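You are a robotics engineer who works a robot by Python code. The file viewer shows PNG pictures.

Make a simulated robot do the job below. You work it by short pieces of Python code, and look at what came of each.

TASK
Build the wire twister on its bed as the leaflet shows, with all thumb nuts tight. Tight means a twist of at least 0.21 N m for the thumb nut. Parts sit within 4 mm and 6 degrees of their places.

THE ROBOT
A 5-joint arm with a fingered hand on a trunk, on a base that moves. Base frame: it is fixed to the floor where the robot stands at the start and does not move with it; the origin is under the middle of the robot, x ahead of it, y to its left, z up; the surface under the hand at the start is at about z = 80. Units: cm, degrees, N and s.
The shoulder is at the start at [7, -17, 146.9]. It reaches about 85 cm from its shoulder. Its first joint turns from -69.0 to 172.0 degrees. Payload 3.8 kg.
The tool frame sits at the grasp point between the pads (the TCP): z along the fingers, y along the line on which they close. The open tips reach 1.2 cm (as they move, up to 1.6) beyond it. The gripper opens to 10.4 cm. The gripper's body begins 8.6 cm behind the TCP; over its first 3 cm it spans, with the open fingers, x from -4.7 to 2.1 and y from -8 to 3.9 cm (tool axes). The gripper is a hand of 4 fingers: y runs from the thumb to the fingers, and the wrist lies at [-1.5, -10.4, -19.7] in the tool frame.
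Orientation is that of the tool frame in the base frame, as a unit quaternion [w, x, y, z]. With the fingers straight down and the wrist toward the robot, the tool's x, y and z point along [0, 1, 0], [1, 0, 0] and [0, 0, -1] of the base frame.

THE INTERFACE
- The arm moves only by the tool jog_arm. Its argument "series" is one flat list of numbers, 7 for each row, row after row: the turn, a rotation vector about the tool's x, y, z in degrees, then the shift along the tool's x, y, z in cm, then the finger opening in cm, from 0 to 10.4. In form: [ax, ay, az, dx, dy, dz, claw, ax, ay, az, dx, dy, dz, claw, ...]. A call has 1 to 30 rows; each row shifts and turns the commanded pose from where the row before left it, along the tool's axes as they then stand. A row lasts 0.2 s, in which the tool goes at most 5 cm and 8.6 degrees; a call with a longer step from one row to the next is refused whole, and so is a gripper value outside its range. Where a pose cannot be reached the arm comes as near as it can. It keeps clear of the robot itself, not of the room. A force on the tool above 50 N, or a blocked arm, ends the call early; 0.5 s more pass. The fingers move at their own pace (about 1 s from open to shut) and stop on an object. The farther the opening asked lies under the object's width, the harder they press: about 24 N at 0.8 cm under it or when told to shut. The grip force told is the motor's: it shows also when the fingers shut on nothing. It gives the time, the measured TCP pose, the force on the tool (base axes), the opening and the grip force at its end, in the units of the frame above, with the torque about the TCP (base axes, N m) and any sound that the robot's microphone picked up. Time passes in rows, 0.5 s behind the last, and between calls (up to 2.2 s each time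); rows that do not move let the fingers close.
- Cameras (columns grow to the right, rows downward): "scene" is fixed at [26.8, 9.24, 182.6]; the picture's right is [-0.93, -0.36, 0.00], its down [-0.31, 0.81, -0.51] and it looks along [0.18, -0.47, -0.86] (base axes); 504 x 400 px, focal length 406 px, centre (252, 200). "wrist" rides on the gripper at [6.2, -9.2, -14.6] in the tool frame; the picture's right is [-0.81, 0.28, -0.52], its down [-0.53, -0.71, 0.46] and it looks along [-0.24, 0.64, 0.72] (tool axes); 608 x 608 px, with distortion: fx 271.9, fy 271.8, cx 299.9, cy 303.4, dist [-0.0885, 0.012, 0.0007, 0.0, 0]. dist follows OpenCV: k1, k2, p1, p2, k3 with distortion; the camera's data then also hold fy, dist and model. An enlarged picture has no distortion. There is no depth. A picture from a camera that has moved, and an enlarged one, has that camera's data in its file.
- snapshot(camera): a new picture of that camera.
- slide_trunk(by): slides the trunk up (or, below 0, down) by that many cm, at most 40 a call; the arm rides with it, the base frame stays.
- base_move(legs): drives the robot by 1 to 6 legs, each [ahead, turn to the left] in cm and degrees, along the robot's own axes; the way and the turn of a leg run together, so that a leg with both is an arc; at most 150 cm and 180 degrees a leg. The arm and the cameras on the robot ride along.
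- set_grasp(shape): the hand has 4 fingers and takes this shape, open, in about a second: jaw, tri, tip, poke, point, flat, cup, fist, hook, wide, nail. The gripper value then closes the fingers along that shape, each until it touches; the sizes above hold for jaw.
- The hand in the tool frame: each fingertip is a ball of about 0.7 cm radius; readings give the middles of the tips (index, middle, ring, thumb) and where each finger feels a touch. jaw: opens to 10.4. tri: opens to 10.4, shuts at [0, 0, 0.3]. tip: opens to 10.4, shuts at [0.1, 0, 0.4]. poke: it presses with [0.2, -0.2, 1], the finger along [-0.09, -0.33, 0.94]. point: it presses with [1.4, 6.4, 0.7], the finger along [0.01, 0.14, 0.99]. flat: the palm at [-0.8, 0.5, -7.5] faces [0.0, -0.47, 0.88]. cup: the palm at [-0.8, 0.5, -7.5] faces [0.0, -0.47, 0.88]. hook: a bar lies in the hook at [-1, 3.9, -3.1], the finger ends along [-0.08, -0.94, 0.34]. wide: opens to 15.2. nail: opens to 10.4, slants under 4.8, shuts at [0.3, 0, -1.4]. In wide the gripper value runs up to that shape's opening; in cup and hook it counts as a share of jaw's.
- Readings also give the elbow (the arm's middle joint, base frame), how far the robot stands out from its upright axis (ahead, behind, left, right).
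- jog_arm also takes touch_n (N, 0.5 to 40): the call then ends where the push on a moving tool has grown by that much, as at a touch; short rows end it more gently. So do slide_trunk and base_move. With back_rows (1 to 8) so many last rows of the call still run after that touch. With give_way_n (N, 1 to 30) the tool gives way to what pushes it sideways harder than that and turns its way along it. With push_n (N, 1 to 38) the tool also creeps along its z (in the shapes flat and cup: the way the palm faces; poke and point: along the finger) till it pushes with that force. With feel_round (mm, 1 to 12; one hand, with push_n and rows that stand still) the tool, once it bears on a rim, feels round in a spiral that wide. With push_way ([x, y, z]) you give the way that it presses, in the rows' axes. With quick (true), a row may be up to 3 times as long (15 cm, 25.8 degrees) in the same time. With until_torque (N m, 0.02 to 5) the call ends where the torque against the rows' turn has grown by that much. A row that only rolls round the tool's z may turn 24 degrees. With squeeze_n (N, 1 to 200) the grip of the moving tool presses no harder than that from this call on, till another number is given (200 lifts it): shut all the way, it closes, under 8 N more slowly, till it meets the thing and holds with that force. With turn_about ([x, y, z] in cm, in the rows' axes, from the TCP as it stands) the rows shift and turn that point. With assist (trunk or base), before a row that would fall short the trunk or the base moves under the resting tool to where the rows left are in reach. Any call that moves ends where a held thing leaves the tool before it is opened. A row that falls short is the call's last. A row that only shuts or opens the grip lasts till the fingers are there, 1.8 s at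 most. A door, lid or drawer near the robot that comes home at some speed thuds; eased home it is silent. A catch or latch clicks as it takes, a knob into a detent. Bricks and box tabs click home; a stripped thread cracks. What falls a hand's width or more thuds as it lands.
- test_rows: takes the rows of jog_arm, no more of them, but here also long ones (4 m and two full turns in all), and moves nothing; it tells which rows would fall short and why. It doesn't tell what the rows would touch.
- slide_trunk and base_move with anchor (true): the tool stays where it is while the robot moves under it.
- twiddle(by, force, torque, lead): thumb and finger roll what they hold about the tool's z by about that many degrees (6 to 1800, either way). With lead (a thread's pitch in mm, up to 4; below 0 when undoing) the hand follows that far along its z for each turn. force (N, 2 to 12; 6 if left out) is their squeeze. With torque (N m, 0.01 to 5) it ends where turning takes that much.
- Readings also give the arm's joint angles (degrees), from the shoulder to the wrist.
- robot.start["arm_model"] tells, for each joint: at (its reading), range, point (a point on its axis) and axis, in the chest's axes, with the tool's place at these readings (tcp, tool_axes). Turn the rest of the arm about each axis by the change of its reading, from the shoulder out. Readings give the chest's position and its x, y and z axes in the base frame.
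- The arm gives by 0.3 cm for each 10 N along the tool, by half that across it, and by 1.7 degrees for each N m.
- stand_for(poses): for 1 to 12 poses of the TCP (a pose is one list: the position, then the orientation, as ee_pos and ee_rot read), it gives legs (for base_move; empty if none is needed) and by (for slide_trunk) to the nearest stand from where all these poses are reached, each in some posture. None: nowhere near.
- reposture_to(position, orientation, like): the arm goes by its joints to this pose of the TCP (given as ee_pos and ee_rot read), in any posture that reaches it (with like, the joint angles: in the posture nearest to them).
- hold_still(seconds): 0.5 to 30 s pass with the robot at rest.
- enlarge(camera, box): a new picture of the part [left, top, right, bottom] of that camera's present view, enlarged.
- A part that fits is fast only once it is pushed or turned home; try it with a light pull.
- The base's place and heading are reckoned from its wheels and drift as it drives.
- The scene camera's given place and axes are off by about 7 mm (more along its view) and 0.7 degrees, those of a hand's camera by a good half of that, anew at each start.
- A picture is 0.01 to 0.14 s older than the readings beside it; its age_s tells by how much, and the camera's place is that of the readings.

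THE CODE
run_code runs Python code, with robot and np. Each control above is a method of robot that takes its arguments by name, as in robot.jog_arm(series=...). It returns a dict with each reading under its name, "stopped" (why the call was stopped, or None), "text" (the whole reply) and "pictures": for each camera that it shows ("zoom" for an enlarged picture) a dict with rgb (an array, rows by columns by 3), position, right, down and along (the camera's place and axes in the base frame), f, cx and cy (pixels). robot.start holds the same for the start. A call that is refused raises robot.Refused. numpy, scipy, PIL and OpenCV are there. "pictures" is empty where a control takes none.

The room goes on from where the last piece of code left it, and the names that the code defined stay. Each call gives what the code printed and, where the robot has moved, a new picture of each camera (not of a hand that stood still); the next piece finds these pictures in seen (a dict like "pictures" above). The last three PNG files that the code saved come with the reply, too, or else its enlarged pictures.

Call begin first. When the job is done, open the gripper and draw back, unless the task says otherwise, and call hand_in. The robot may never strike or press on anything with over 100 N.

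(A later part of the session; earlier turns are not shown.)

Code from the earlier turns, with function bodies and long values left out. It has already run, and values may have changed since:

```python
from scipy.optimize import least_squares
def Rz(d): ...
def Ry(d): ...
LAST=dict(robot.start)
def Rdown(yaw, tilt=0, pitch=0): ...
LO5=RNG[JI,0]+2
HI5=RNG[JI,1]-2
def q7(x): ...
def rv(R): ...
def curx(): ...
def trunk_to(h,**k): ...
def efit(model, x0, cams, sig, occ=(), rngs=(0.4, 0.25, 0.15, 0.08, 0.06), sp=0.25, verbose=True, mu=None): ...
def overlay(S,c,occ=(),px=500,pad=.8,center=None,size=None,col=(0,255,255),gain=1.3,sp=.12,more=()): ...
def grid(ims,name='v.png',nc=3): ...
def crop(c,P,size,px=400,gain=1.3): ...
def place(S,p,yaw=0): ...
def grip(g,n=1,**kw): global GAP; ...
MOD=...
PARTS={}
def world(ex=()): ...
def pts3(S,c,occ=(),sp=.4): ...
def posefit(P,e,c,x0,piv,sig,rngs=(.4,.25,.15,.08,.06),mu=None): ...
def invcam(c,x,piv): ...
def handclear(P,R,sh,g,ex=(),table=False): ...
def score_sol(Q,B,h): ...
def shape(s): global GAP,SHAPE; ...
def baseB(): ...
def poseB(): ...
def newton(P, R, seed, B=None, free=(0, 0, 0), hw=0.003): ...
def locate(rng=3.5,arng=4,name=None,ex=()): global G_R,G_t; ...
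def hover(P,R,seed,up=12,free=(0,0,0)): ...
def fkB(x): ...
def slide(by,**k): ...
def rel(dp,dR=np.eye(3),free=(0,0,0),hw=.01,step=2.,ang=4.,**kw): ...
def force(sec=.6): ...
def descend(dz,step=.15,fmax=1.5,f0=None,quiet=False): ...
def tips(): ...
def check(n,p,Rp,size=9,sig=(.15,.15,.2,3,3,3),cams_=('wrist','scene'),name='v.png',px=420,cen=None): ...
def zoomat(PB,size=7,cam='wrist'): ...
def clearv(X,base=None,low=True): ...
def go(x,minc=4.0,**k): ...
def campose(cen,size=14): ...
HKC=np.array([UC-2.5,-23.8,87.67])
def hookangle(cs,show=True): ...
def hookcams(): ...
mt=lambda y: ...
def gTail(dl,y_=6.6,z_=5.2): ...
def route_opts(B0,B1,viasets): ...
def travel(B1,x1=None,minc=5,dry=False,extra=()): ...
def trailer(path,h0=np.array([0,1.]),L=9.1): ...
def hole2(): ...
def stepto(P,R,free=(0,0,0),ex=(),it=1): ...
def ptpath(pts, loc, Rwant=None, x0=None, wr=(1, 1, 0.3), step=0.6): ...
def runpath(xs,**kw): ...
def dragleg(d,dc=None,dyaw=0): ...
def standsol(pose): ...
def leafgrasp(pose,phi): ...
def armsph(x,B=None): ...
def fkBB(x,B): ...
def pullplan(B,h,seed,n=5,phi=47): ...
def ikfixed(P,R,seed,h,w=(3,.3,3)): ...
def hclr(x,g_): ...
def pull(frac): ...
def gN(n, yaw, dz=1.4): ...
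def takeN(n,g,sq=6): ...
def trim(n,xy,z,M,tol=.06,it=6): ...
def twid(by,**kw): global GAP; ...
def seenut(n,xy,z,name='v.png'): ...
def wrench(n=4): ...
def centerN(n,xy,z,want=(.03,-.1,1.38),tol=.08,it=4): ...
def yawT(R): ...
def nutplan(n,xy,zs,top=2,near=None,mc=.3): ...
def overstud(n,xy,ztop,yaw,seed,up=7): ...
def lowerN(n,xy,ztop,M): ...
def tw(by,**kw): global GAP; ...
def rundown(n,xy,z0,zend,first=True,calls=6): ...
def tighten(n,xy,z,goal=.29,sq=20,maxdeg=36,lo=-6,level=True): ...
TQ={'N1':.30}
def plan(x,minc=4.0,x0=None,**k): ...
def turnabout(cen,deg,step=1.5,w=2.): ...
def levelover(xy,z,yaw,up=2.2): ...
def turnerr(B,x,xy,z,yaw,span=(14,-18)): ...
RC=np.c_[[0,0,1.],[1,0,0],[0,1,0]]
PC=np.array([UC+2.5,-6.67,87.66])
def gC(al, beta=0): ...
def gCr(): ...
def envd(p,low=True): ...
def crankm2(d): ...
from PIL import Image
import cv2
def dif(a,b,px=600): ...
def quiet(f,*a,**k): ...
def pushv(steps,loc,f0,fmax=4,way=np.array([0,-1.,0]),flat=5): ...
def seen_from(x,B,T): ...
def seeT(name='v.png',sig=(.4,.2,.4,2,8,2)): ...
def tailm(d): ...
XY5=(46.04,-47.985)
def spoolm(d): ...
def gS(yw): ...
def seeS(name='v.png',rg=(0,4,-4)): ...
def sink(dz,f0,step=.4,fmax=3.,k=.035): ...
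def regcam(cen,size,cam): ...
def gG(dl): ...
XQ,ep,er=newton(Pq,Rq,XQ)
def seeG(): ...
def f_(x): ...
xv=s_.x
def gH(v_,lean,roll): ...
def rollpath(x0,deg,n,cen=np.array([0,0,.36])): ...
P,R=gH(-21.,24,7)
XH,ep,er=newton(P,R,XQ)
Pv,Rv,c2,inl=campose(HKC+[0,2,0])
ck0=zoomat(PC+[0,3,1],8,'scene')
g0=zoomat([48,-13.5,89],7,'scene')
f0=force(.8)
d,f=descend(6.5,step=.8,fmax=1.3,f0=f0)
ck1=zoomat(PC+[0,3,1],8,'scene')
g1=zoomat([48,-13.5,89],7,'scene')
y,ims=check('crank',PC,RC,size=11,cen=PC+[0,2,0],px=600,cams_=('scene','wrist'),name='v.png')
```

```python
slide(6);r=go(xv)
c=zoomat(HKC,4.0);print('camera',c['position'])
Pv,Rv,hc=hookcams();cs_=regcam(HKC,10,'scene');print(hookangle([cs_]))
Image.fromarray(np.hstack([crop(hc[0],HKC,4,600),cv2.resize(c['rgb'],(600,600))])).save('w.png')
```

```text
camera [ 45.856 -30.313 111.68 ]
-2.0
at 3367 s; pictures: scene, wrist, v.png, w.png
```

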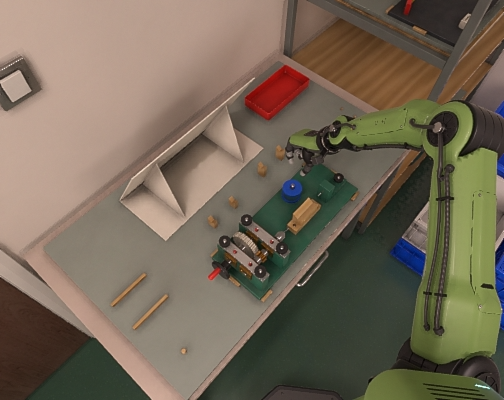

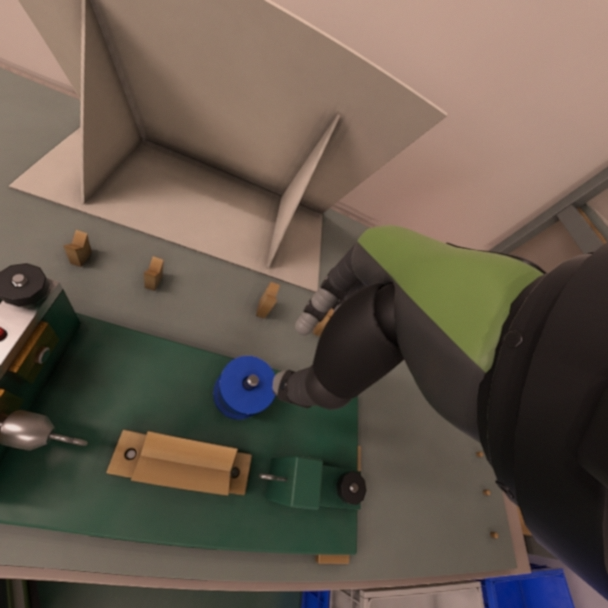

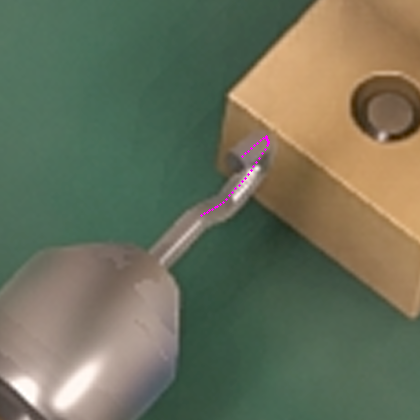

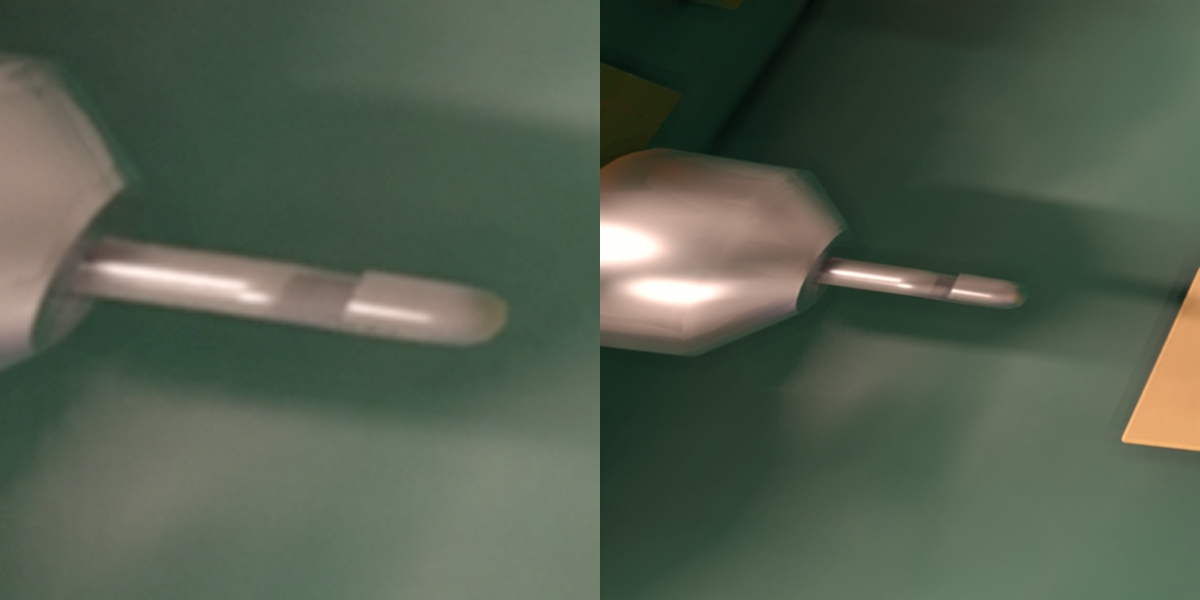

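```python
trunk_to(134)
import copy
keep=copy.deepcopy(PARTS)
ims=[]
for n in ['L1','L2','L3','L4','U1','U2','U3','U4','T1','T2','spin','gear','N1','N3','N4','N5','N2','tail','spool','guide','crank']:
    a=keep[n]
    try:
        y,im=check(n,a['p'],a['R'],size=12 if n[0] in 'TtSsg' else 7,cams_=('scene',),name=None,sig=(.1,.1,.05,1,1,8 if n[0]=='N' else 1.5),px=330)
        print('      stored',a['p'].round(2),np.degrees(rv(a['R'])).round(1))
        if n[0] in 'NT': ims+=im
    except Exception as e: print(n,'failed',e)
    PARTS[n]=copy.deepcopy(keep[n])
Image.fromarray(np.vstack([np.hstack(ims[:4]),np.hstack(ims[4:]+[np.zeros_like(ims[0])])])).save('v.png')
A=np.asarray(Image.open('pics/000_scene.png').convert('RGB'));r=robot.snapshot(camera='scene');Bn=r['pictures']['scene']['rgb']
Image.fromarray(cv2.resize(np.hstack([A,Bn]),None,fx=1.7,fy=1.7,interpolation=cv2.INTER_CUBIC)).save('w.png')
```

```text
L1 off its place by [ 0.03  0.07 -0.   -0.18 -0.03 -0.11] inl 0.86 n 86
      stored [51.08 -9.47 86.13] [ 0.  0. 90.]
L2 off its place by [ 0.04  0.02  0.   -0.19  0.11 -0.12] inl 0.89 n 94
      stored [46.08 -9.47 86.13] [ 0.  0. 90.]
L3 off its place by [ 0.02  0.05 -0.   -0.11  0.04 -0.2 ] inl 0.67 n 57
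      stored [ 51.08 -17.49  86.13] [ 0.  0. 90.]
L4 off its place by [ 0.04 -0.04  0.01  0.01  0.15  0.03] inl 0.92 n 49
      stored [ 46.08 -17.49  86.13] [ 0.  0. 90.]
U1 off its place by [ 0.05 -0.05  0.01 -0.3   0.04  0.09] inl 0.73 n 179
      stored [46.08 -9.47 87.72] [ 0.  0. 90.]
U2 off its place by [ 0.03  0.    0.01 -0.56 -0.12 -0.28] inl 0.73 n 181
      stored [51.08 -9.47 87.72] [ 0.  0. 90.]
U3 off its place by [ 0.02 -0.06  0.01 -0.41 -0.13 -0.11] inl 0.66 n 190
      stored [ 51.08 -17.49  87.72] [ 0.  0. 90.]
U4 off its place by [ 0.03 -0.05  0.01 -0.35 -0.14 -0.2 ] inl 0.67 n 185
      stored [ 46.08 -17.49  87.72] [ 0.  0. 90.]
T1 off its place by [-0.06 -0.1  -0.   -0.68 -0.07 -0.24] inl 0.88 n 281
      stored [48.58 -9.47 89.25] [  0.   0. 180.]
T2 off its place by [-0.08 -0.1   0.   -0.76 -0.29 -0.15] inl 0.86 n 286
      stored [ 48.58 -17.49  89.25] [  0.   0. 180.]
spin off its place by [ 0.04 -0.06  0.01 -0.04  0.07 -0.14] inl 0.51 n 330
      stored [ 46.08 -13.53  87.67] [0. 0. 0.]
gear off its place by [ 0.01 -0.01  0.   -0.06 -0.03 -0.17] inl 0.48 n 350
      stored [ 51.1  -13.46  87.66] [0. 0. 0.]
N1 off its place by [ 0.01  0.04 -0.   -0.05  0.02  7.54] inl 0.62 n 170
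      stored [42.78 -9.47 90.32] [0.  0.  0.7]
N3 off its place by [-0.02  0.05 -0.01 -0.15 -0.14 -0.8 ] inl 0.55 n 180
      stored [ 42.78 -17.49  90.32] [ 0.   0.  -4.5]
N4 off its place by [ 0.02  0.03  0.   -0.36  0.01 -3.03] inl 0.55 n 170
      stored [54.38 -9.47 90.33] [0.  0.  5.2]
N5 off its place by [-0.    0.03 -0.   -0.27 -0.04  2.27] inl 0.51 n 175
      stored [ 54.38 -17.49  90.34] [ 0.   0.  14.5]
N2 off its place by [-0.01 -0.03  0.   -0.14 -0.25  1.26] inl 0.48 n 186
      stored [ 46.04 -47.97  83.98] [ 0.  0. 11.]
tail off its place by [-0.06  0.08 -0.01  0.82 -0.03 -0.1 ] inl 0.56 n 412
      stored [ 45.97 -48.04  82.67] [ 0.   0.  -0.5]
spool off its place by [-0.02  0.02  0.01 -0.17 -0.06 -0.07] inl 0.85 n 512
      stored [ 53.41 -35.57  82.67] [0. 0. 0.]
guide off its place by [ 0.02 -0.01  0.01 -0.14  0.39 -0.14] inl 0.65 n 696
      stored [ 46.08 -32.04  82.67] [0. 0. 0.]
crank off its place by [ 0.03 -0.06  0.01  0.3  -0.14  0.49] inl 0.60 n 472
      stored [51.08 -6.67 87.66] [-69.3 -69.3 -69.3]
at 3369 s; pictures: scene, wrist, v.png, w.png
```

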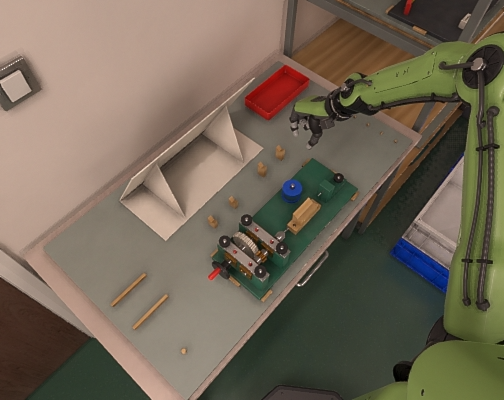

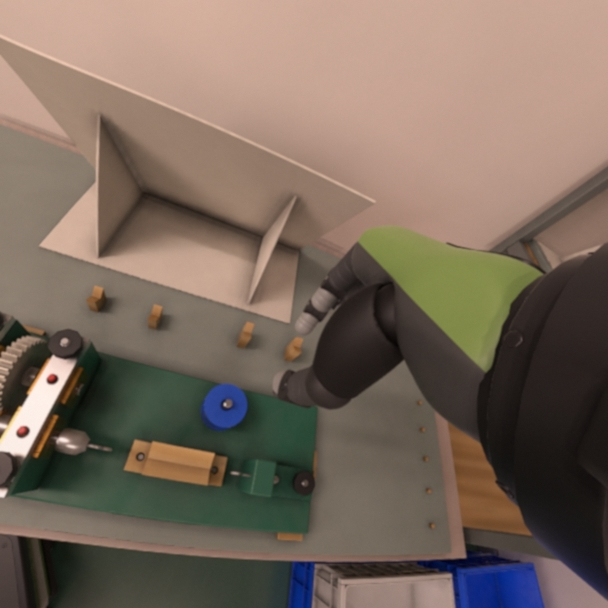

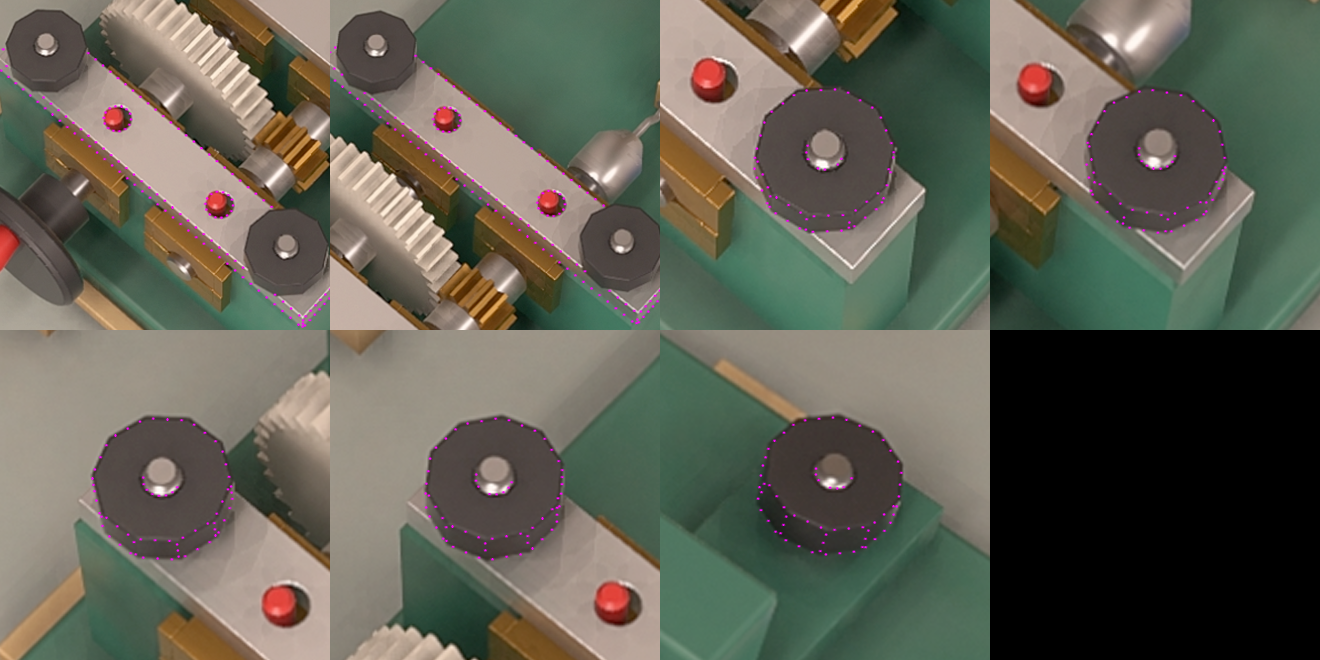

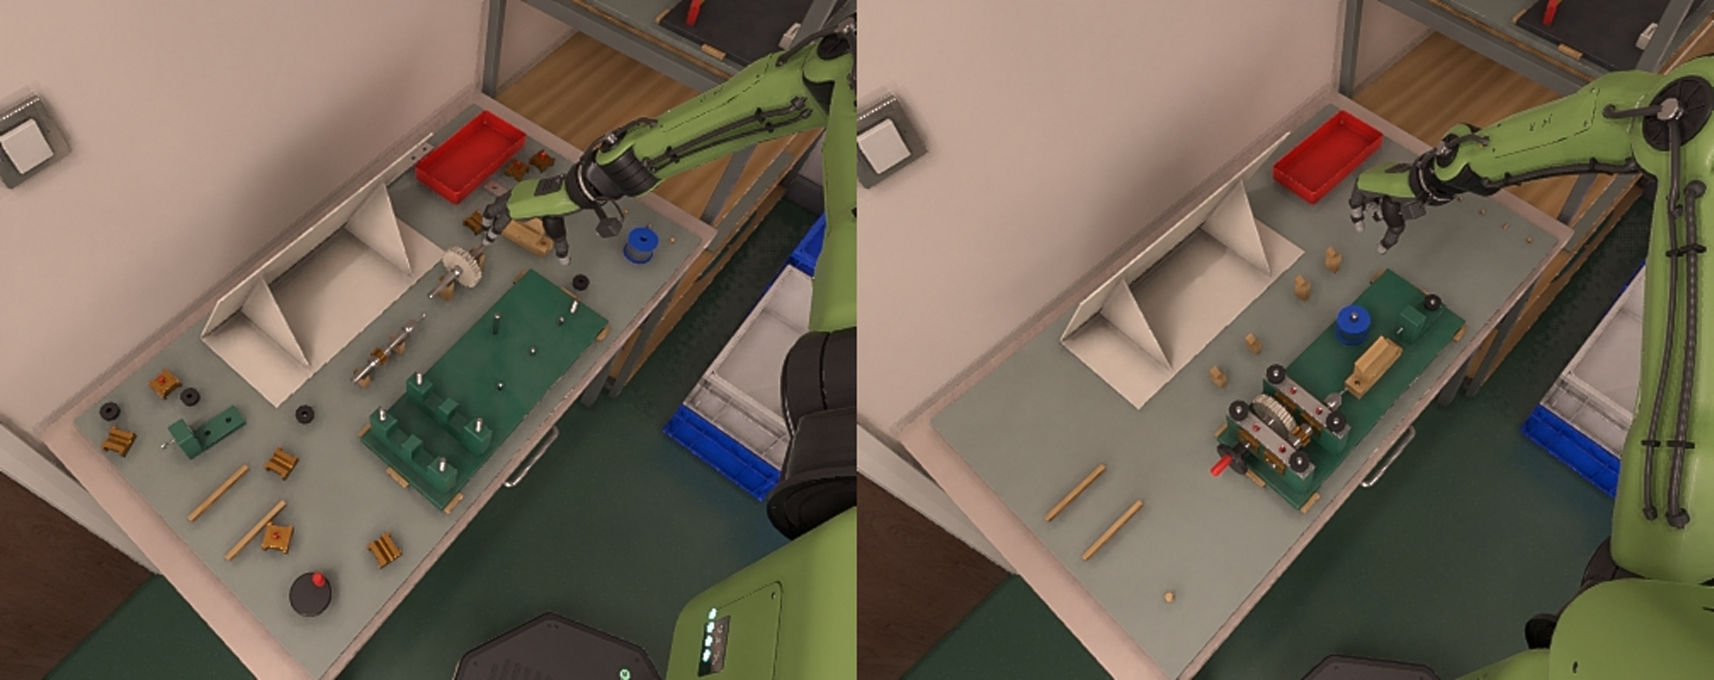

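```python
B0=baseB();XY1=(42.78,-9.47);XY3=(42.78,-17.49)
for h in (0,5,10,15):
    B=np.r_[B0[:2],h]
    for n,xy in (('N1',XY1),('N3',XY3)):
        out=[]
        for yw in (25,35,45,55):
            x,e=turnerr(B,[-47,119,129,-18,94,126],xy,90.32,yw);cond,rest,cl=score_sol(q7(x)[None],B[None],x[5:6]);out.append('%d %s %s c%.1f cl%.0f'%(yw,x.round(0).astype(int),e,cond[0],cl[0]))
        print(h,n,'\n     '.join(out))
for n,xy in (('N1',XY1),('N3',XY3)):
    for yw in range(5,75,10): print(n,yw,handclear(np.array([*xy,90.32+1.42]),Rdown(yw),'tip',3.5,[n]))
```

```text
0 N1 25 [-41 133 139 -29 115 120] [0.1, 5.1] c4.2 cl14
     35 [-40 130 136 -19 104 120] [4.1, 0.1] c4.1 cl15
     45 [-39 129 132  -9  96 119] [6.3, 0.9] c4.1 cl14
     55 [-38 130 129   1  89 119] [7.3, 10.9] c4.6 cl14
0 N3 25 [-49 114 125 -19  94 127] [0.2, 2.0] c3.0 cl15
     35 [-49 114 121  -9  86 127] [3.2, 1.7] c2.8 cl15
     45 [-49 115 117   1  80 127] [4.3, 1.7] c2.8 cl15
     55 [-49 118 114  10  74 127] [4.3, 7.4] c3.0 cl15
5 N1 25 [-48 120 137 -34 104 125] [4.6, 1.2] c3.8 cl14
     35 [-47 117 134 -24  94 125] [4.3, 3.3] c3.5 cl15
     45 [-47 117 130 -14  86 125] [1.9, 3.5] c3.2 cl14
     55 [-47 119 126  -4  79 125] [4.7, 1.2] c3.1 cl14
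5 N3 25 [-52 102 122 -19  86 131] [4.5, 5.0] c2.8 cl15
     35 [-53 103 118 -10  79 131] [2.6, 4.4] c2.4 cl15
     45 [-53 106 114  -1  73 131] [4.1, 0.3] c2.4 cl15
     55 [-54 109 111   8  68 131] [3.9, 7.2] c2.5 cl15
10 N1 25 [-51 106 135 -35  94 128] [5.9, 4.3] c3.7 cl14
     35 [-52 105 130 -25  85 129] [5.5, 6.3] c3.3 cl15
     45 [-52 106 127 -16  78 130] [1.0, 6.2] c2.9 cl14
     55 [-53 109 123  -6  72 130] [3.1, 3.6] c2.6 cl14
10 N3 25 [-54  91 118 -19  79 135] [1.4, 4.6] c2.7 cl15
     35 [-55  94 114  -9  73 135] [3.6, 2.7] c2.4 cl15
     45 [-56  97 111   0  68 135] [5.1, 0.8] c2.2 cl15
     55 [-57 100 108   8  63 135] [4.5, 7.6] c2.3 cl15
15 N1 25 [-53  92 131 -35  84 132] [5.6, 6.7] c3.8 cl14
     35 [-54  93 127 -25  77 133] [4.6, 5.6] c3.1 cl15
     45 [-55  96 123 -15  71 134] [0.4, 4.3] c2.7 cl14
     55 [-56  99 119  -6  66 134] [3.3, 2.3] c2.4 cl14
15 N3 25 [-54  81 113 -16  72 139] [1.8, 1.4] c2.8 cl15
     35 [-56  84 109  -7  68 138] [4.4, 0.0] c2.4 cl15
     45 [-57  88 107   1  63 138] [5.9, 2.8] c2.2 cl15
     55 [-59  92 104   9  59 138] [5.7, 7.9] c2.1 cl15
N1 5 [('U1', 0.29), ('T1', 0.42), ('bed', 1.36)]
N1 15 [('T1', 0.42), ('U1', 0.47), ('bed', 1.37)]
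N1 25 [('T1', 0.42), ('U1', 0.74), ('bed', 1.32)]
N1 35 [('T1', 0.45), ('U1', 1.05), ('bed', 1.37)]
N1 45 [('T1', 0.55), ('bed', 1.35), ('U1', 1.39)]
N1 55 [('T1', 0.69), ('bed', 1.34), ('U1', 1.46)]
N1 65 [('T1', 0.83), ('bed', 1.37), ('U1', 1.53)]
N3 5 [('U4', 0.29), ('T2', 0.42), ('bed', 1.36)]
N3 15 [('T2', 0.42), ('U4', 0.47), ('bed', 1.37)]
N3 25 [('T2', 0.42), ('U4', 0.74), ('bed', 1.32)]
N3 35 [('T2', 0.45), ('U4', 1.05), ('bed', 1.37)]
N3 45 [('T2', 0.55), ('bed', 1.35), ('U4', 1.39)]
N3 55 [('T2', 0.69), ('bed', 1.34), ('U4', 1.46)]
N3 65 [('T2', 0.83), ('bed', 1.37), ('U4', 1.53)]
at 3369 s; pictures: none, as the robot has not moved
```

```python
grip(3.6)
B1=np.r_[B0[:2],3.5];X1,e=turnerr(B1,[-47,117,130,-14,86,125],XY1,90.32,44);print(X1,e)
travel(B1,np.r_[X1[:5],147]);c=locate(rng=4)
def tonut(n,xy,z,yaw,seed):
    R=Rdown(yaw);P=np.r_[xy,z]-R@[.03,-.1,1.5];x,y=hover(P,R,seed,up=12);go(y);locate(rng=2.5)
    stepto(P+[0,0,3.2],R,ex=[n],it=2);centerN(n,xy,z,want=(.03,-.1,4.7));f0=force(.8)
    d,f=descend(3.1,step=.8,fmax=1.3,f0=f0);assert d>3,'touched something'
    centerN(n,xy,z);seenut(n,xy,z)
tonut('N1',XY1,90.32,44,X1)
```

```text
[-45.476 120.861 130.973 -13.876  89.573 123.872] [2.9, 2.6]
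Traceback (most recent call last):
  File "code312", line 4, in <module>
    travel(B1,np.r_[X1[:5],147]);c=locate(rng=4)
    ~~~~~~^^^^^^^^^^^^^^^^^^^^^^
  File "code163", line 20, in travel
    path=roll(B0,L);bg=basegap(path).min()
TypeError: 'int' object is not callable
at 3369 s; pictures: scene, wrist
```

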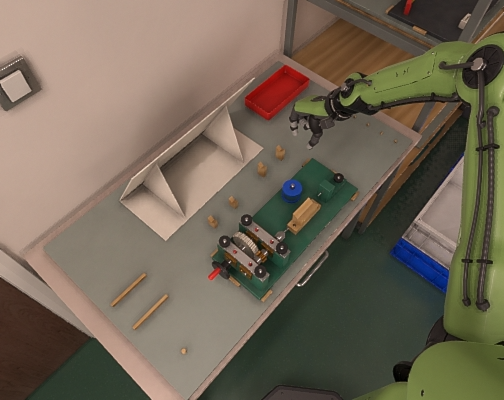

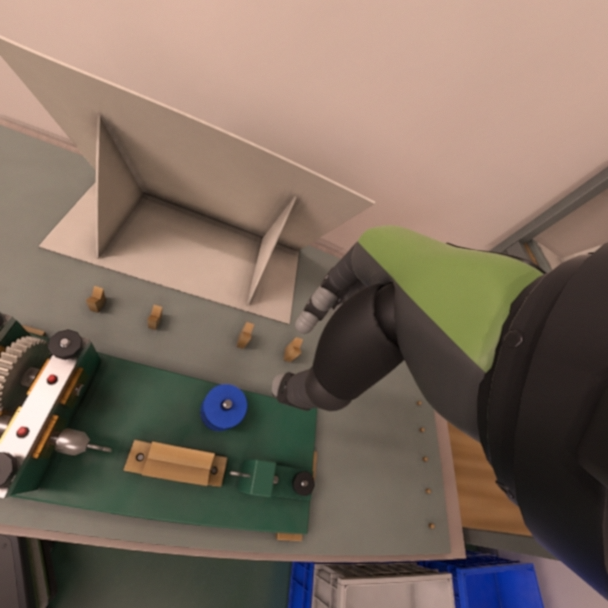

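```python
import linecache,ast,types,dis
cells={k:''.join(v[2]) for k,v in linecache.cache.items() if k.startswith('code') and len(v)>2};print(len(cells))
defs={}
for k in sorted(cells,key=lambda s:int(s[4:])):
    try: tr=ast.parse(cells[k])
    except Exception: continue
    for nd in tr.body:
        if isinstance(nd,ast.FunctionDef): defs[nd.name]=(k,ast.get_source_segment(cells[k],nd))
print('no longer callable:',[(n_,defs[n_][0]) for n_ in defs if not callable(globals().get(n_))])
print(defs.get('roll'))
# globals read by the motion helpers, and the names assigned at top level in the recent cells
def gl(co):
    s_={i.argval for i in dis.get_instructions(co) if i.opname=='LOAD_GLOBAL'}
    for k_ in co.co_consts:
        if isinstance(k_,types.CodeType): s_|=gl(k_)
    return s_
todo=['travel','go','stepto','rel','tighten','centerN','levelover','locate','seenut','descend','hover','check','turnerr'];used=set()
while todo:
    n_=todo.pop()
    if n_ in used: continue
    used.add(n_);f__=globals().get(n_)
    if isinstance(f__,types.FunctionType) and f__.__globals__ is globals(): todo+=list(gl(f__.__code__))
recent=set()
for k in cells:
    if int(k[4:])>=230:
        for i in dis.get_instructions(compile(cells[k],'x','exec')):
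            if i.opname in('STORE_NAME','STORE_GLOBAL'): recent.add(i.argval)
print('clashes:',sorted(used&recent))
```

```text
314
no longer callable: [('P_', 'code20'), ('roll', 'code40'), ('tonut', 'code312')]
('code40', 'def roll(B0,L):\n    B=np.array(B0,float);out=[B.copy()]\n    for a,t in L:\n        n=int(max(abs(a)/4,abs(t)/5,1))\n        for i in range(n):\n            B[2]+=t/n/2;B[:2]+=a/n*Rz(B[2])[:2,0];B[2]+=t/n/2;out.append(B.copy())\n    return np.array(out)')
clashes: ['Image', 'cv2', 'roll']
at 3369 s; pictures: none, as the robot has not moved
```

```python
exec(defs['roll'][1])
travel(B1,np.r_[X1[:5],147]);c=locate(rng=4)
def tonut(n,xy,z,yaw,seed):
    R=Rdown(yaw);P=np.r_[xy,z]-R@[.03,-.1,1.5];x,y=hover(P,R,seed,up=12);go(y);locate(rng=2.5)
    stepto(P+[0,0,3.2],R,ex=[n],it=2);centerN(n,xy,z,want=(.03,-.1,4.7));f0=force(.8)
    d,f=descend(3.1,step=.8,fmax=1.3,f0=f0);assert d>3,'touched something'
    centerN(n,xy,z);seenut(n,xy,z)
tonut('N1',XY1,90.32,44,X1)
```

```text
legs [[0.0, 13.0]] carry 0 clear 12.9 gap 8.2
base [ 2.7 12.1  3.2]
locate d [-0.264 -0.222  0.009 -0.011  0.032 -0.11 ] score 0.74/0.42 inl 0.27 n 2019 base [ 2.899 12.292  3.36 ]
ik [-45.6 120.6 131.3 -14.2  89.1 124.1] err 0.0 [-0. -0.  0.]
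locate d [ 0.217 -0.108 -0.067 -0.029  0.081  0.047] score 0.67/0.47 inl 0.38 n 1721 base [ 2.679 12.393  3.319]
arm clear 16.0 [('bed', 2.47), ('T1', 3.71)] moveB x [-45.  121.  130.7 -12.9  89.8 126.8] err [-0.145 -0.165  0.02 ] [-0.472 -0.014 -0.077] F [-0.2, 1.2, -0.5]
N1 at [42.78 -9.46 90.38  6.98] inl 0.54 in tool [ 0.02 -0.31  4.52] tilt [0.4 0.  0. ]
N1 at [42.78 -9.47 90.25  7.49] inl 0.58 in tool [ 0.09 -0.02  4.54] tilt [0.4 0.  0. ]
N1 at [42.78 -9.47 90.24  7.75] inl 0.59 in tool [ 0.03 -0.08  4.66] tilt [0.4 0.  0. ]
94.18:(0.2 0.5 0.1) 93.34:(0.1 -0.0 -0.2) 92.64:(0.4 0.1 -0.2) 91.82:(0.0 -0.0 0.2)
N1 at [42.78 -9.47 90.33  7.63] inl 0.59 in tool [ 0.04 -0.13  1.49] tilt [ 0.5 -0.   0. ]
N1 at [42.78 -9.47 90.38  7.52] inl 0.59 in tool [ 0.07 -0.07  1.41] tilt [0.4 0.  0. ]
at 3391 s; pictures: scene, wrist, v.png
```

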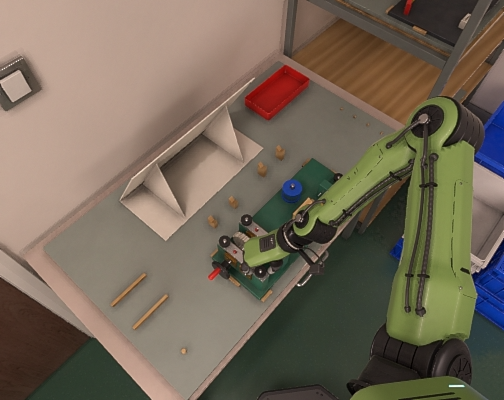

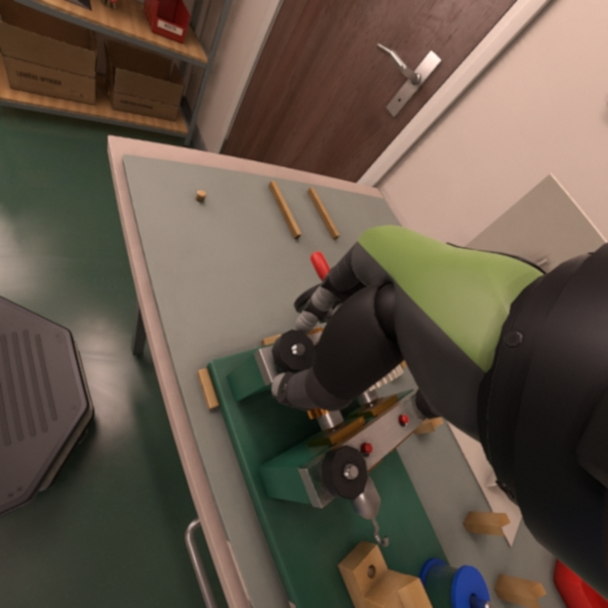

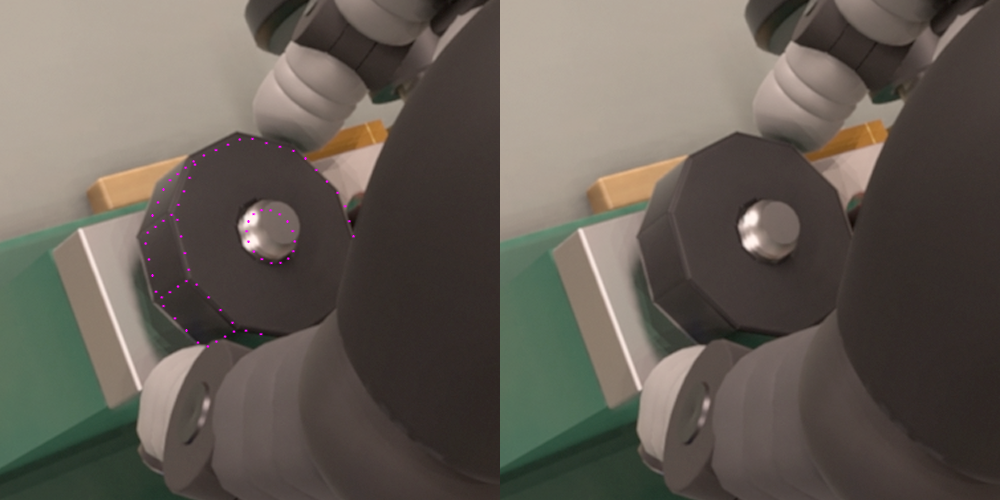

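```python
def nutxy(n,xy,z):
    cen=np.array([*xy,z+1.]);c=zoomat(cen,11);Pe,e,sm=pts3(world([n]),c,occ=place(MOD['N'],[*xy,z],0),sp=.15)
    x,inl=posefit(Pe,e,c,np.zeros(6),cen,[.2,.2,.07,.12,.12,.2],rngs=(.4,.3,.2,.12,.08,.05,.05));c2=invcam(c,x,cen);best=None
    for yw in (0,9,18,27):
        for dv in (0,.12):
            y=efit(lambda y:place(MOD['N'],y[:3],y[3]),np.r_[xy[0],xy[1]+dv,z,yw],[c2],[.2,.2,.03,15],rngs=(.2,.12,.08,.05),sp=.1,verbose=False)
            if best is None or efit.inl>best[0]: best=(efit.inl,y)
    print('free fit',best[1].round(2),'inl %.2f'%best[0]);return tuple(best[1][:2])
XY1=nutxy('N1',XY1,90.32)
centerN('N1',XY1,90.32)
res=tighten('N1',XY1,90.32,sq=24,maxdeg=27,lo=-16,goal=.31);print(res)
```

```text
free fit [42.77 -9.36 90.32  8.94] inl 0.78
N1 at [42.77 -9.36 90.33 11.89] inl 0.79 in tool [0.15 0.01 1.48] tilt [0.4 0.  0. ]
N1 at [42.77 -9.37 90.33  9.28] inl 0.82 in tool [ 0.07 -0.08  1.49] tilt [ 0.4 -0.   0. ]
N1 at [42.77 -9.37 90.32 11.65] inl 0.78 in tool [ 0.05 -0.14  1.29] tilt [0.5 0.  0. ]
back -15 [('T1', 0.52), ('U1', 0.97)] [('T1', 0.5)]
N1 at [42.77 -9.37 90.3  10.73] inl 0.78 in tool [ 0.03 -0.1   1.42] tilt [0.7 1.9 0. ]
closed 2.1 22.1 [-0.7  0.6  0.2] [-0.02 -0.02  0.02] ['touch: [[0.1, 1.22, 0.4], -, -, [-0.01, -1.6, 0.34]]']
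3.0 deg: twist 0.241 F [-1.6  5.2  0.1] 24.4 ['touch: [[0.16, 1.14, 0.38], -, -, [-0.06, -1.54, 0.34]]'] 
4.5 deg: twist 0.405 F [-0.6  2.6  0.3] 24.1 ['touch: [[-0.12, 1.26, 0.5], -, -, [0.0, -1.55, 0.35]]'] 
N1 at [42.77 -9.37 90.33  8.85] inl 0.82 in tool [ 0.01 -0.02  1.46] tilt [1.  2.4 0. ]
nut turned by 1.9
0.40464285714285714
at 3410 s; pictures: scene, wrist, v.png
```

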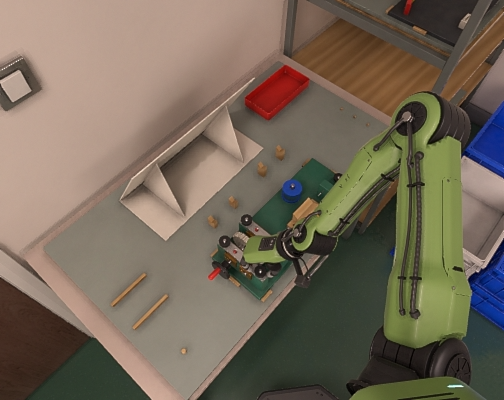

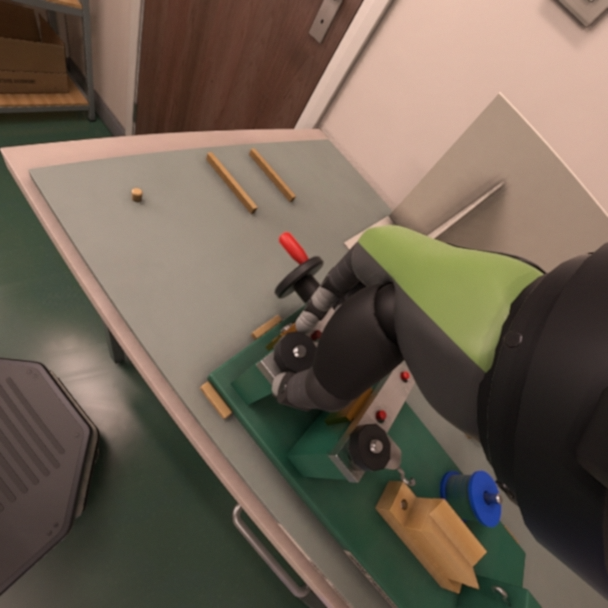

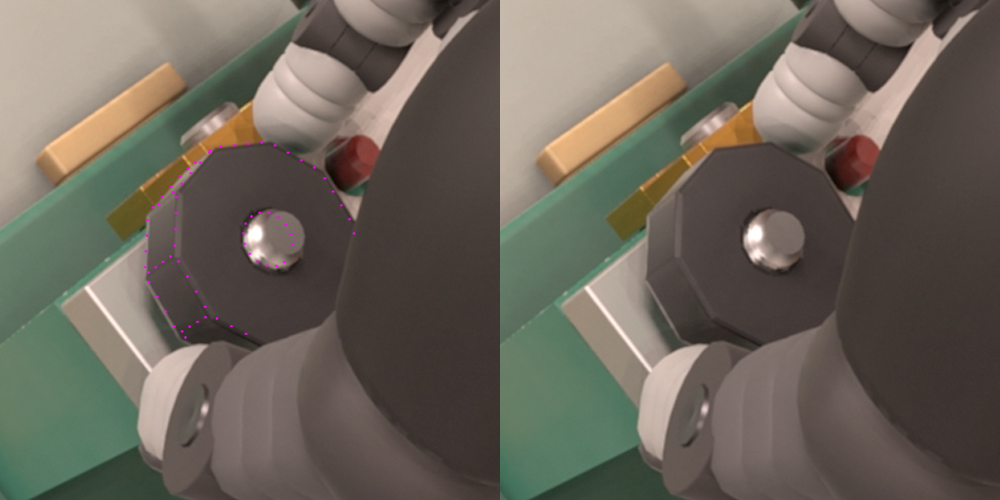

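```python
TQ['N1']=.40
slide(12)
X3,e=turnerr(baseB(),[-51,108,119,-9,82,129],XY3,90.32,40);print(X3,e)
tonut('N3',(42.77,-17.39),90.32,40,X3)
XY3=nutxy('N3',(42.77,-17.45),90.32)
centerN('N3',XY3,90.32)
res=tighten('N3',XY3,90.32,sq=24,maxdeg=27,lo=-16,goal=.28);print(res)
```

```text
[-51.986 107.23  116.845  -4.725  77.762 130.418] [3.6, 2.3]
ik [-51.9 107.5 117.1  -4.9  78.1 130.4] err 0.0 [ 0. -0.  0.]
locate d [-0.046  0.158 -0.068 -0.023  0.063  0.092] score 0.67/0.46 inl 0.31 n 2006 base [ 2.685 12.211  3.228]
arm clear 18.3 [('bed', 2.47), ('T2', 3.69)] moveB x [-51.6 107.5 117.1  -4.5  77.9 133.5] err [-0.086  0.012 -0.1  ] [-0.304  0.196 -0.363] F [-1.6, 0.8, 2.1]
N3 at [ 42.77 -17.4   90.31  -2.15] inl 0.73 in tool [ 0.08 -0.17  4.8 ] tilt [ 0.3 -0.2  0. ]
N3 at [ 42.77 -17.39  90.32  -2.8 ] inl 0.75 in tool [ 0.04 -0.16  4.83] tilt [ 0.1 -0.3  0. ]
94.24:(-0.1 0.0 0.3) 93.37:(-0.6 0.2 0.3) 92.50:(-0.1 -0.2 0.0) 91.82:(0.1 -0.1 -0.7)
N3 at [ 42.77 -17.38  90.31  -3.4 ] inl 0.85 in tool [ 0.06 -0.11  1.55] tilt [ 0.1 -0.3  0. ]
N3 at [ 42.77 -17.39  90.31  -3.04] inl 0.76 in tool [ 0.06 -0.04  1.49] tilt [ 0.1 -0.3  0. ]
free fit [ 42.77 -17.4   90.32  -3.2 ] inl 0.77
N3 at [ 42.77 -17.4   90.32  -3.09] inl 0.76 in tool [ 0.05 -0.05  1.49] tilt [ 0.1 -0.3  0. ]
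N3 at [ 42.77 -17.4   90.32  30.84] inl 0.76 in tool [-0.01 -0.07  1.32] tilt [ 0.1 -0.3  0. ]
back 8 [('T2', 0.6), ('bed', 1.18)] [('T2', 0.48)]
N3 at [ 42.77 -17.41  90.3   -1.75] inl 0.73 in tool [ 0.06 -0.03  1.34] tilt [-2.2 -0.1 -0. ]
N3 at [ 42.77 -17.41  90.35  -3.24] inl 0.79 in tool [-0.01 -0.07  1.32] tilt [-2.5 -0.1 -0. ]
closed 1.7 24.5 [-0.   0.2 -0. ] [ 0.   -0.01  0.03] ['touch: [[-0.02, 1.09, 0.36], -, -, [-0.01, -1.67, 0.25]]']
3.0 deg: twist 0.090 F [0.5 0.3 0.4] 24.5 ['touch: [[0.01, 1.15, 0.38], -, -, [0.01, -1.64, 0.29]]'] 
6.0 deg: twist 0.213 F [1.4 0.  0.1] 24.1 ['touch: [[0.03, 1.11, 0.41], -, -, [-0.08, -1.74, 0.26]]'] 
7.5 deg: twist 0.294 F [ 1.6 -1.4  0.8] 24.2 ['touch: [[-0.02, 1.2, 0.53], -, -, [0.16, -1.7, 0.23]]'] 
N3 at [ 42.77 -17.41  90.39  -2.14] inl 0.78 in tool [ 0.03 -0.09  1.47] tilt [-2.5 -1.3 -0. ]
nut turned by -1.1
0.2942857142857143
at 3446 s; pictures: scene, wrist, v.png
```

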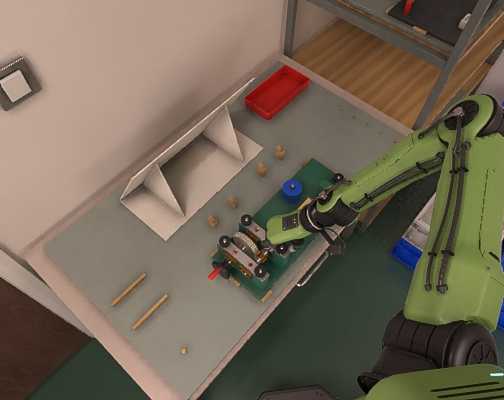

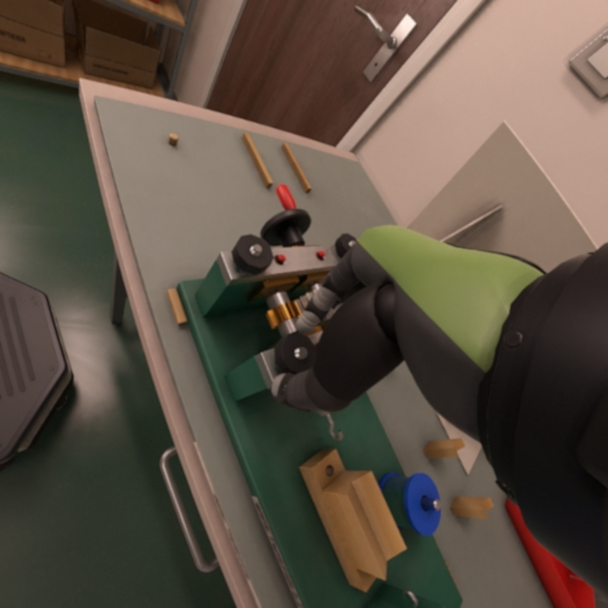

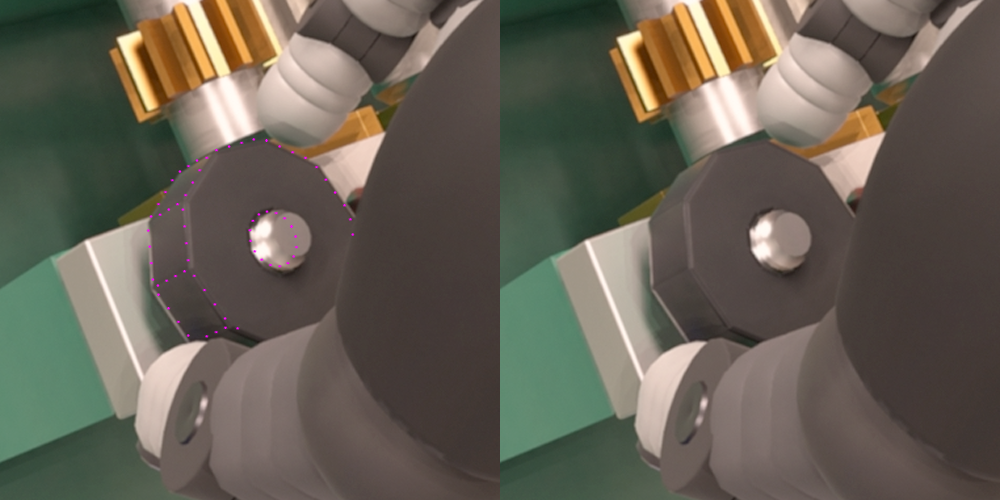

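```python
slide(14)
B5=np.array([5.7,-18.4,3.2]);X5,e=turnerr(B5,[-52,107,117,-5,78,124],XY5,83.97,40);print(X5,e)
travel(B5,np.r_[X5[:5],147]);c=locate(rng=6)
X5,e=turnerr(baseB(),X5,XY5,83.97,40);print(X5,e)
R_=Rdown(40);P_=np.r_[XY5,83.97]-R_@[.03,-.1,1.5];x,y=hover(P_,R_,X5,up=16);go(y);locate(rng=2.5)
stepto(P_+[0,0,3.2],R_,ex=['N2'],it=2);centerN('N2',XY5,83.97,want=(.03,-.1,4.7));f0=force(.8)
d,f=descend(3.1,step=.8,fmax=1.3,f0=f0);assert d>3,'touched something'
XY5=nutxy('N2',XY5,83.97);centerN('N2',XY5,83.97)
res=tighten('N2',XY5,83.97,sq=24,maxdeg=24,lo=-16,goal=.31);print(res)
```

```text
[-51.508 108.381 117.411  -5.075  78.905 123.558] [3.6, 2.2]
legs [[0.0, -3.0], [-15.0, 0.0], [0.0, -60.0], [36.0, 0.0], [0.0, 63.0]] carry 0 clear 14.0 gap 8.0
base [  5.9 -18.3   2.6]
locate d [ 0.169 -0.454 -0.074 -0.055  0.012 -0.623] score 0.63/0.41 inl 0.23 n 2159 base [  5.718 -18.334   3.187]
[-51.545 108.299 117.304  -4.972  78.805 123.599] [3.6, 2.2]
ik [-51.4 108.5 117.3  -5.   79.1 123.6] err 0.0 [ 0. -0.  0.]
locate d [-0.099 -0.129 -0.088 -0.052  0.041  0.079] score 0.61/0.42 inl 0.26 n 2185 base [  5.95  -18.235   3.107]
arm clear 13.6 [('bed', 2.59), ('tail', 2.74)] moveB x [-51.4 108.6 117.   -4.5  79.1 126.9] err [-0.063  0.029 -0.05 ] [-0.028 -0.111 -0.014] F [0.0, 1.3, -0.2]
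N2 at [ 46.04 -48.    83.96  13.5 ] inl 0.76 in tool [ 0.26 -0.13  4.8 ] tilt [0.1 0.1 0. ]
N2 at [ 46.04 -48.    83.98  14.87] inl 0.76 in tool [0.06 0.07 4.82] tilt [0.  0.1 0. ]
N2 at [ 46.04 -48.    83.97  14.55] inl 0.77 in tool [ 0.   -0.14  4.72] tilt [0.  0.1 0. ]
87.89:(-0.1 -0.1 0.1) 87.23:(0.0 -0.0 0.1) 86.28:(-0.4 -0.3 0.4) 85.58:(0.1 -0.0 0.4)
free fit [ 46.03 -47.91  83.97  13.78] inl 0.91
N2 at [ 46.03 -47.91  83.98  12.07] inl 0.91 in tool [ 0.04 -0.18  1.63] tilt [0.  0.1 0. ]
N2 at [ 46.03 -47.91  83.98  12.17] inl 0.92 in tool [ 0.05 -0.17  1.62] tilt [0.  0.1 0. ]
N2 at [ 46.03 -47.91  83.98  12.11] inl 0.90 in tool [-0.02 -0.07  1.39] tilt [0.  0.1 0. ]
back -10 [('tail', 0.59), ('bed', 1.17)] [('tail', 0.57)]
N2 at [ 46.03 -47.91  83.97  12.05] inl 0.88 in tool [-0.05 -0.11  1.39] tilt [0.2 0.3 0. ]
closed 2.33 10.9 [-0.8  1.3 -0.2] [-0.    0.02 -0.04] ['touch: [[-0.06, 1.35, 0.41], -, -, [-0.27, -1.68, 0.26]]']
3.0 deg: twist 0.048 F [-0.7  3.4  0. ] 23.6 ['touch: [[-0.03, 1.31, 0.43], -, -, [-0.06, -1.48, 0.12]]'] 
6.0 deg: twist 0.128 F [-0.4  6.3 -0. ] 24.8 ['touch: [[-0.15, 1.28, 0.4], -, -, [-0.02, -1.55, 0.22]]'] 
9.0 deg: twist 0.217 F [ 0.4  9.1 -0.1] 23.8 ['touch: [[-0.14, 1.45, 0.36], -, -, [0.02, -1.4, 0.08]]'] 
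12.0 deg: twist 0.221 F [ 0.4  9.1 -0. ] 24.2 ['touch: [[-0.12, 1.4, 0.46], -, -, [-0.03, -1.3, 0.23]]'] 
13.5 deg: twist 0.234 F [-0.2 10.1  0.1] 23.9 ['touch: [[-0.08, 1.39, 0.4], -, -, [-0.05, -1.34, 0.2]]'] 
15.0 deg: twist 0.284 F [-0.6 10.1 -0.1] 24.1 ['touch: [[-0.1, 1.4, 0.44], -, -, [0.09, -1.24, 0.15]]'] 
16.5 deg: twist 0.296 F [-0.3 10.3 -0.1] 24.2 ['touch: [[-0.09, 1.43, 0.39], -, -, [0.06, -1.36, 0.17]]'] 
18.0 deg: twist 0.317 F [ 0.  10.9 -0.1] 24.4 ['touch: [[-0.09, 1.37, 0.4], -, -, [0.11, -1.29, 0.2]]'] 
N2 at [ 46.02 -47.93  84.01  12.07] inl 0.81 in tool [-0.38  0.18  1.51] tilt [1.2 4.  0. ]
nut turned by -0.0
0.31749999999999995
at 3505 s; pictures: scene, wrist, v.png
```

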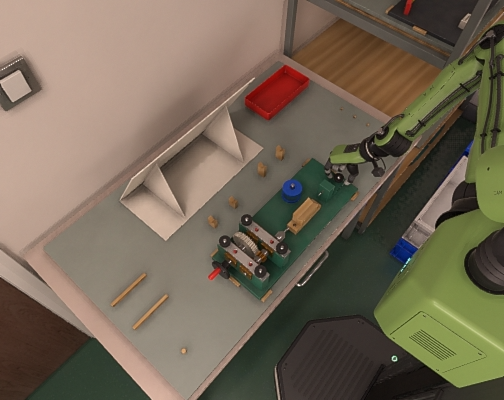

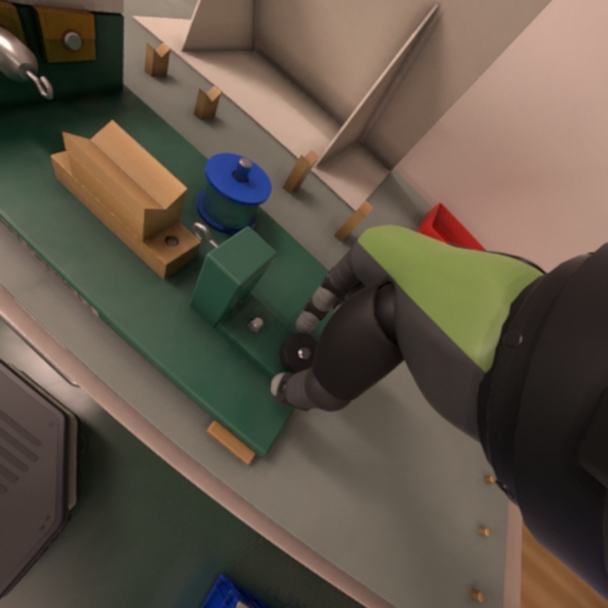

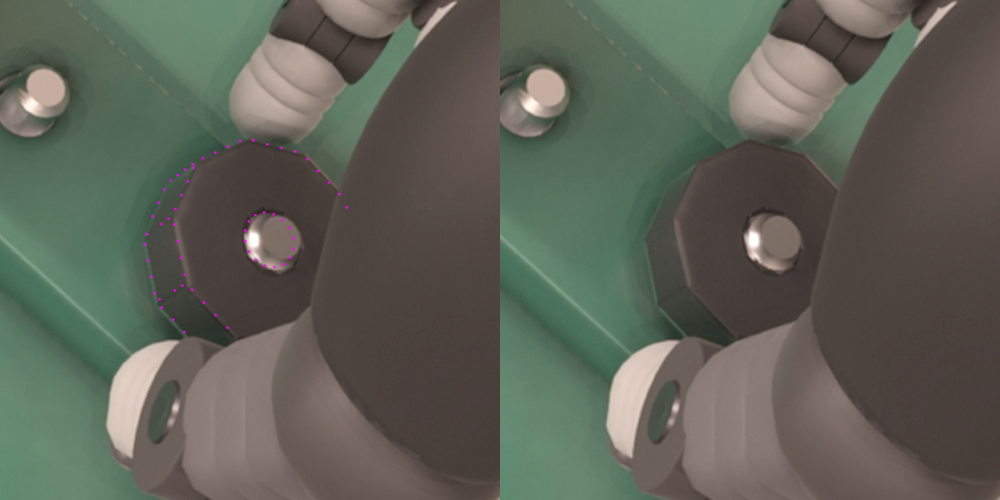

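```python
TQ['N2']=.32
slide(5);trunk_to(147);grip(8.,n=4)
B_=baseB();travel(np.r_[B_[:2]-22*Rz(B_[2])[:2,0],B_[2]]);c=locate(rng=4)
print(poseB()[0],clearv(curx()),LAST['finger_gap'],tips())
force(3.)
for n in ['T1','T2','spin','gear','tail','spool','guide','crank']:
    a=keep[n];check(n,a['p'],a['R'],size=12,cams_=('scene',),name=None,sig=(.1,.1,.05,1,2.5,1.5));PARTS[n]=copy.deepcopy(keep[n])
print('hook',hookangle([regcam(HKC,10,'scene')],show=False),TQ)
z1=robot.enlarge(camera='scene',box=[195,150,370,305])['pictures']['zoom']['rgb'];z2=zoomat([48,-26,86],50)['rgb']
Image.fromarray(cv2.resize(z1,None,fx=2,fy=2,interpolation=cv2.INTER_CUBIC)).save('v.png');Image.fromarray(z2).save('w.png')
```

```text
legs [[-22.0, 0.0]] carry 0 clear 14.3 gap 10.1
base [-16.8 -19.5   3.1]
locate d [-0.183  0.14  -0.107  0.017  0.084  0.103] score 0.60/0.41 inl 0.17 n 2202 base [-16.517 -19.443   2.968]
[ 23.57  -48.843 108.82 ] [17.588] 8.09 ['fingertips: [[0.03, 4.68, 0.43], [-0.87, -0.42, -4.71], [-2.47, -0.7, -5.5], [0.03, -4.77, 0.29]]']
T1 off its place by [-0.05 -0.11  0.   -0.64 -0.23 -0.17] inl 0.89 n 279
T2 off its place by [-0.05 -0.11  0.   -0.74 -0.83  0.05] inl 0.82 n 288
spin off its place by [ 0.04 -0.07  0.01 -0.01  0.35 -0.17] inl 0.52 n 336
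gear off its place by [ 0.01 -0.02  0.   -0.16 -0.02 -0.23] inl 0.50 n 347
tail off its place by [-0.06 -0.   -0.    0.39 -0.09 -0.29] inl 0.53 n 412
spool off its place by [-0.02  0.01  0.01 -0.17 -0.05 -0.03] inl 0.85 n 516
guide off its place by [ 0.02 -0.01  0.01 -0.15  0.39 -0.14] inl 0.61 n 698
crank off its place by [ 0.03 -0.07  0.01  0.27 -0.07  0.51] inl 0.58 n 471
hook 2.0 {'N1': 0.4, 'N3': np.float64(0.32142857142857145), 'N4': np.float64(0.35892857142857143), 'N5': np.float64(0.38321428571428573), 'N2': 0.32}
at 3515 s; pictures: scene, wrist, v.png, w.png
```

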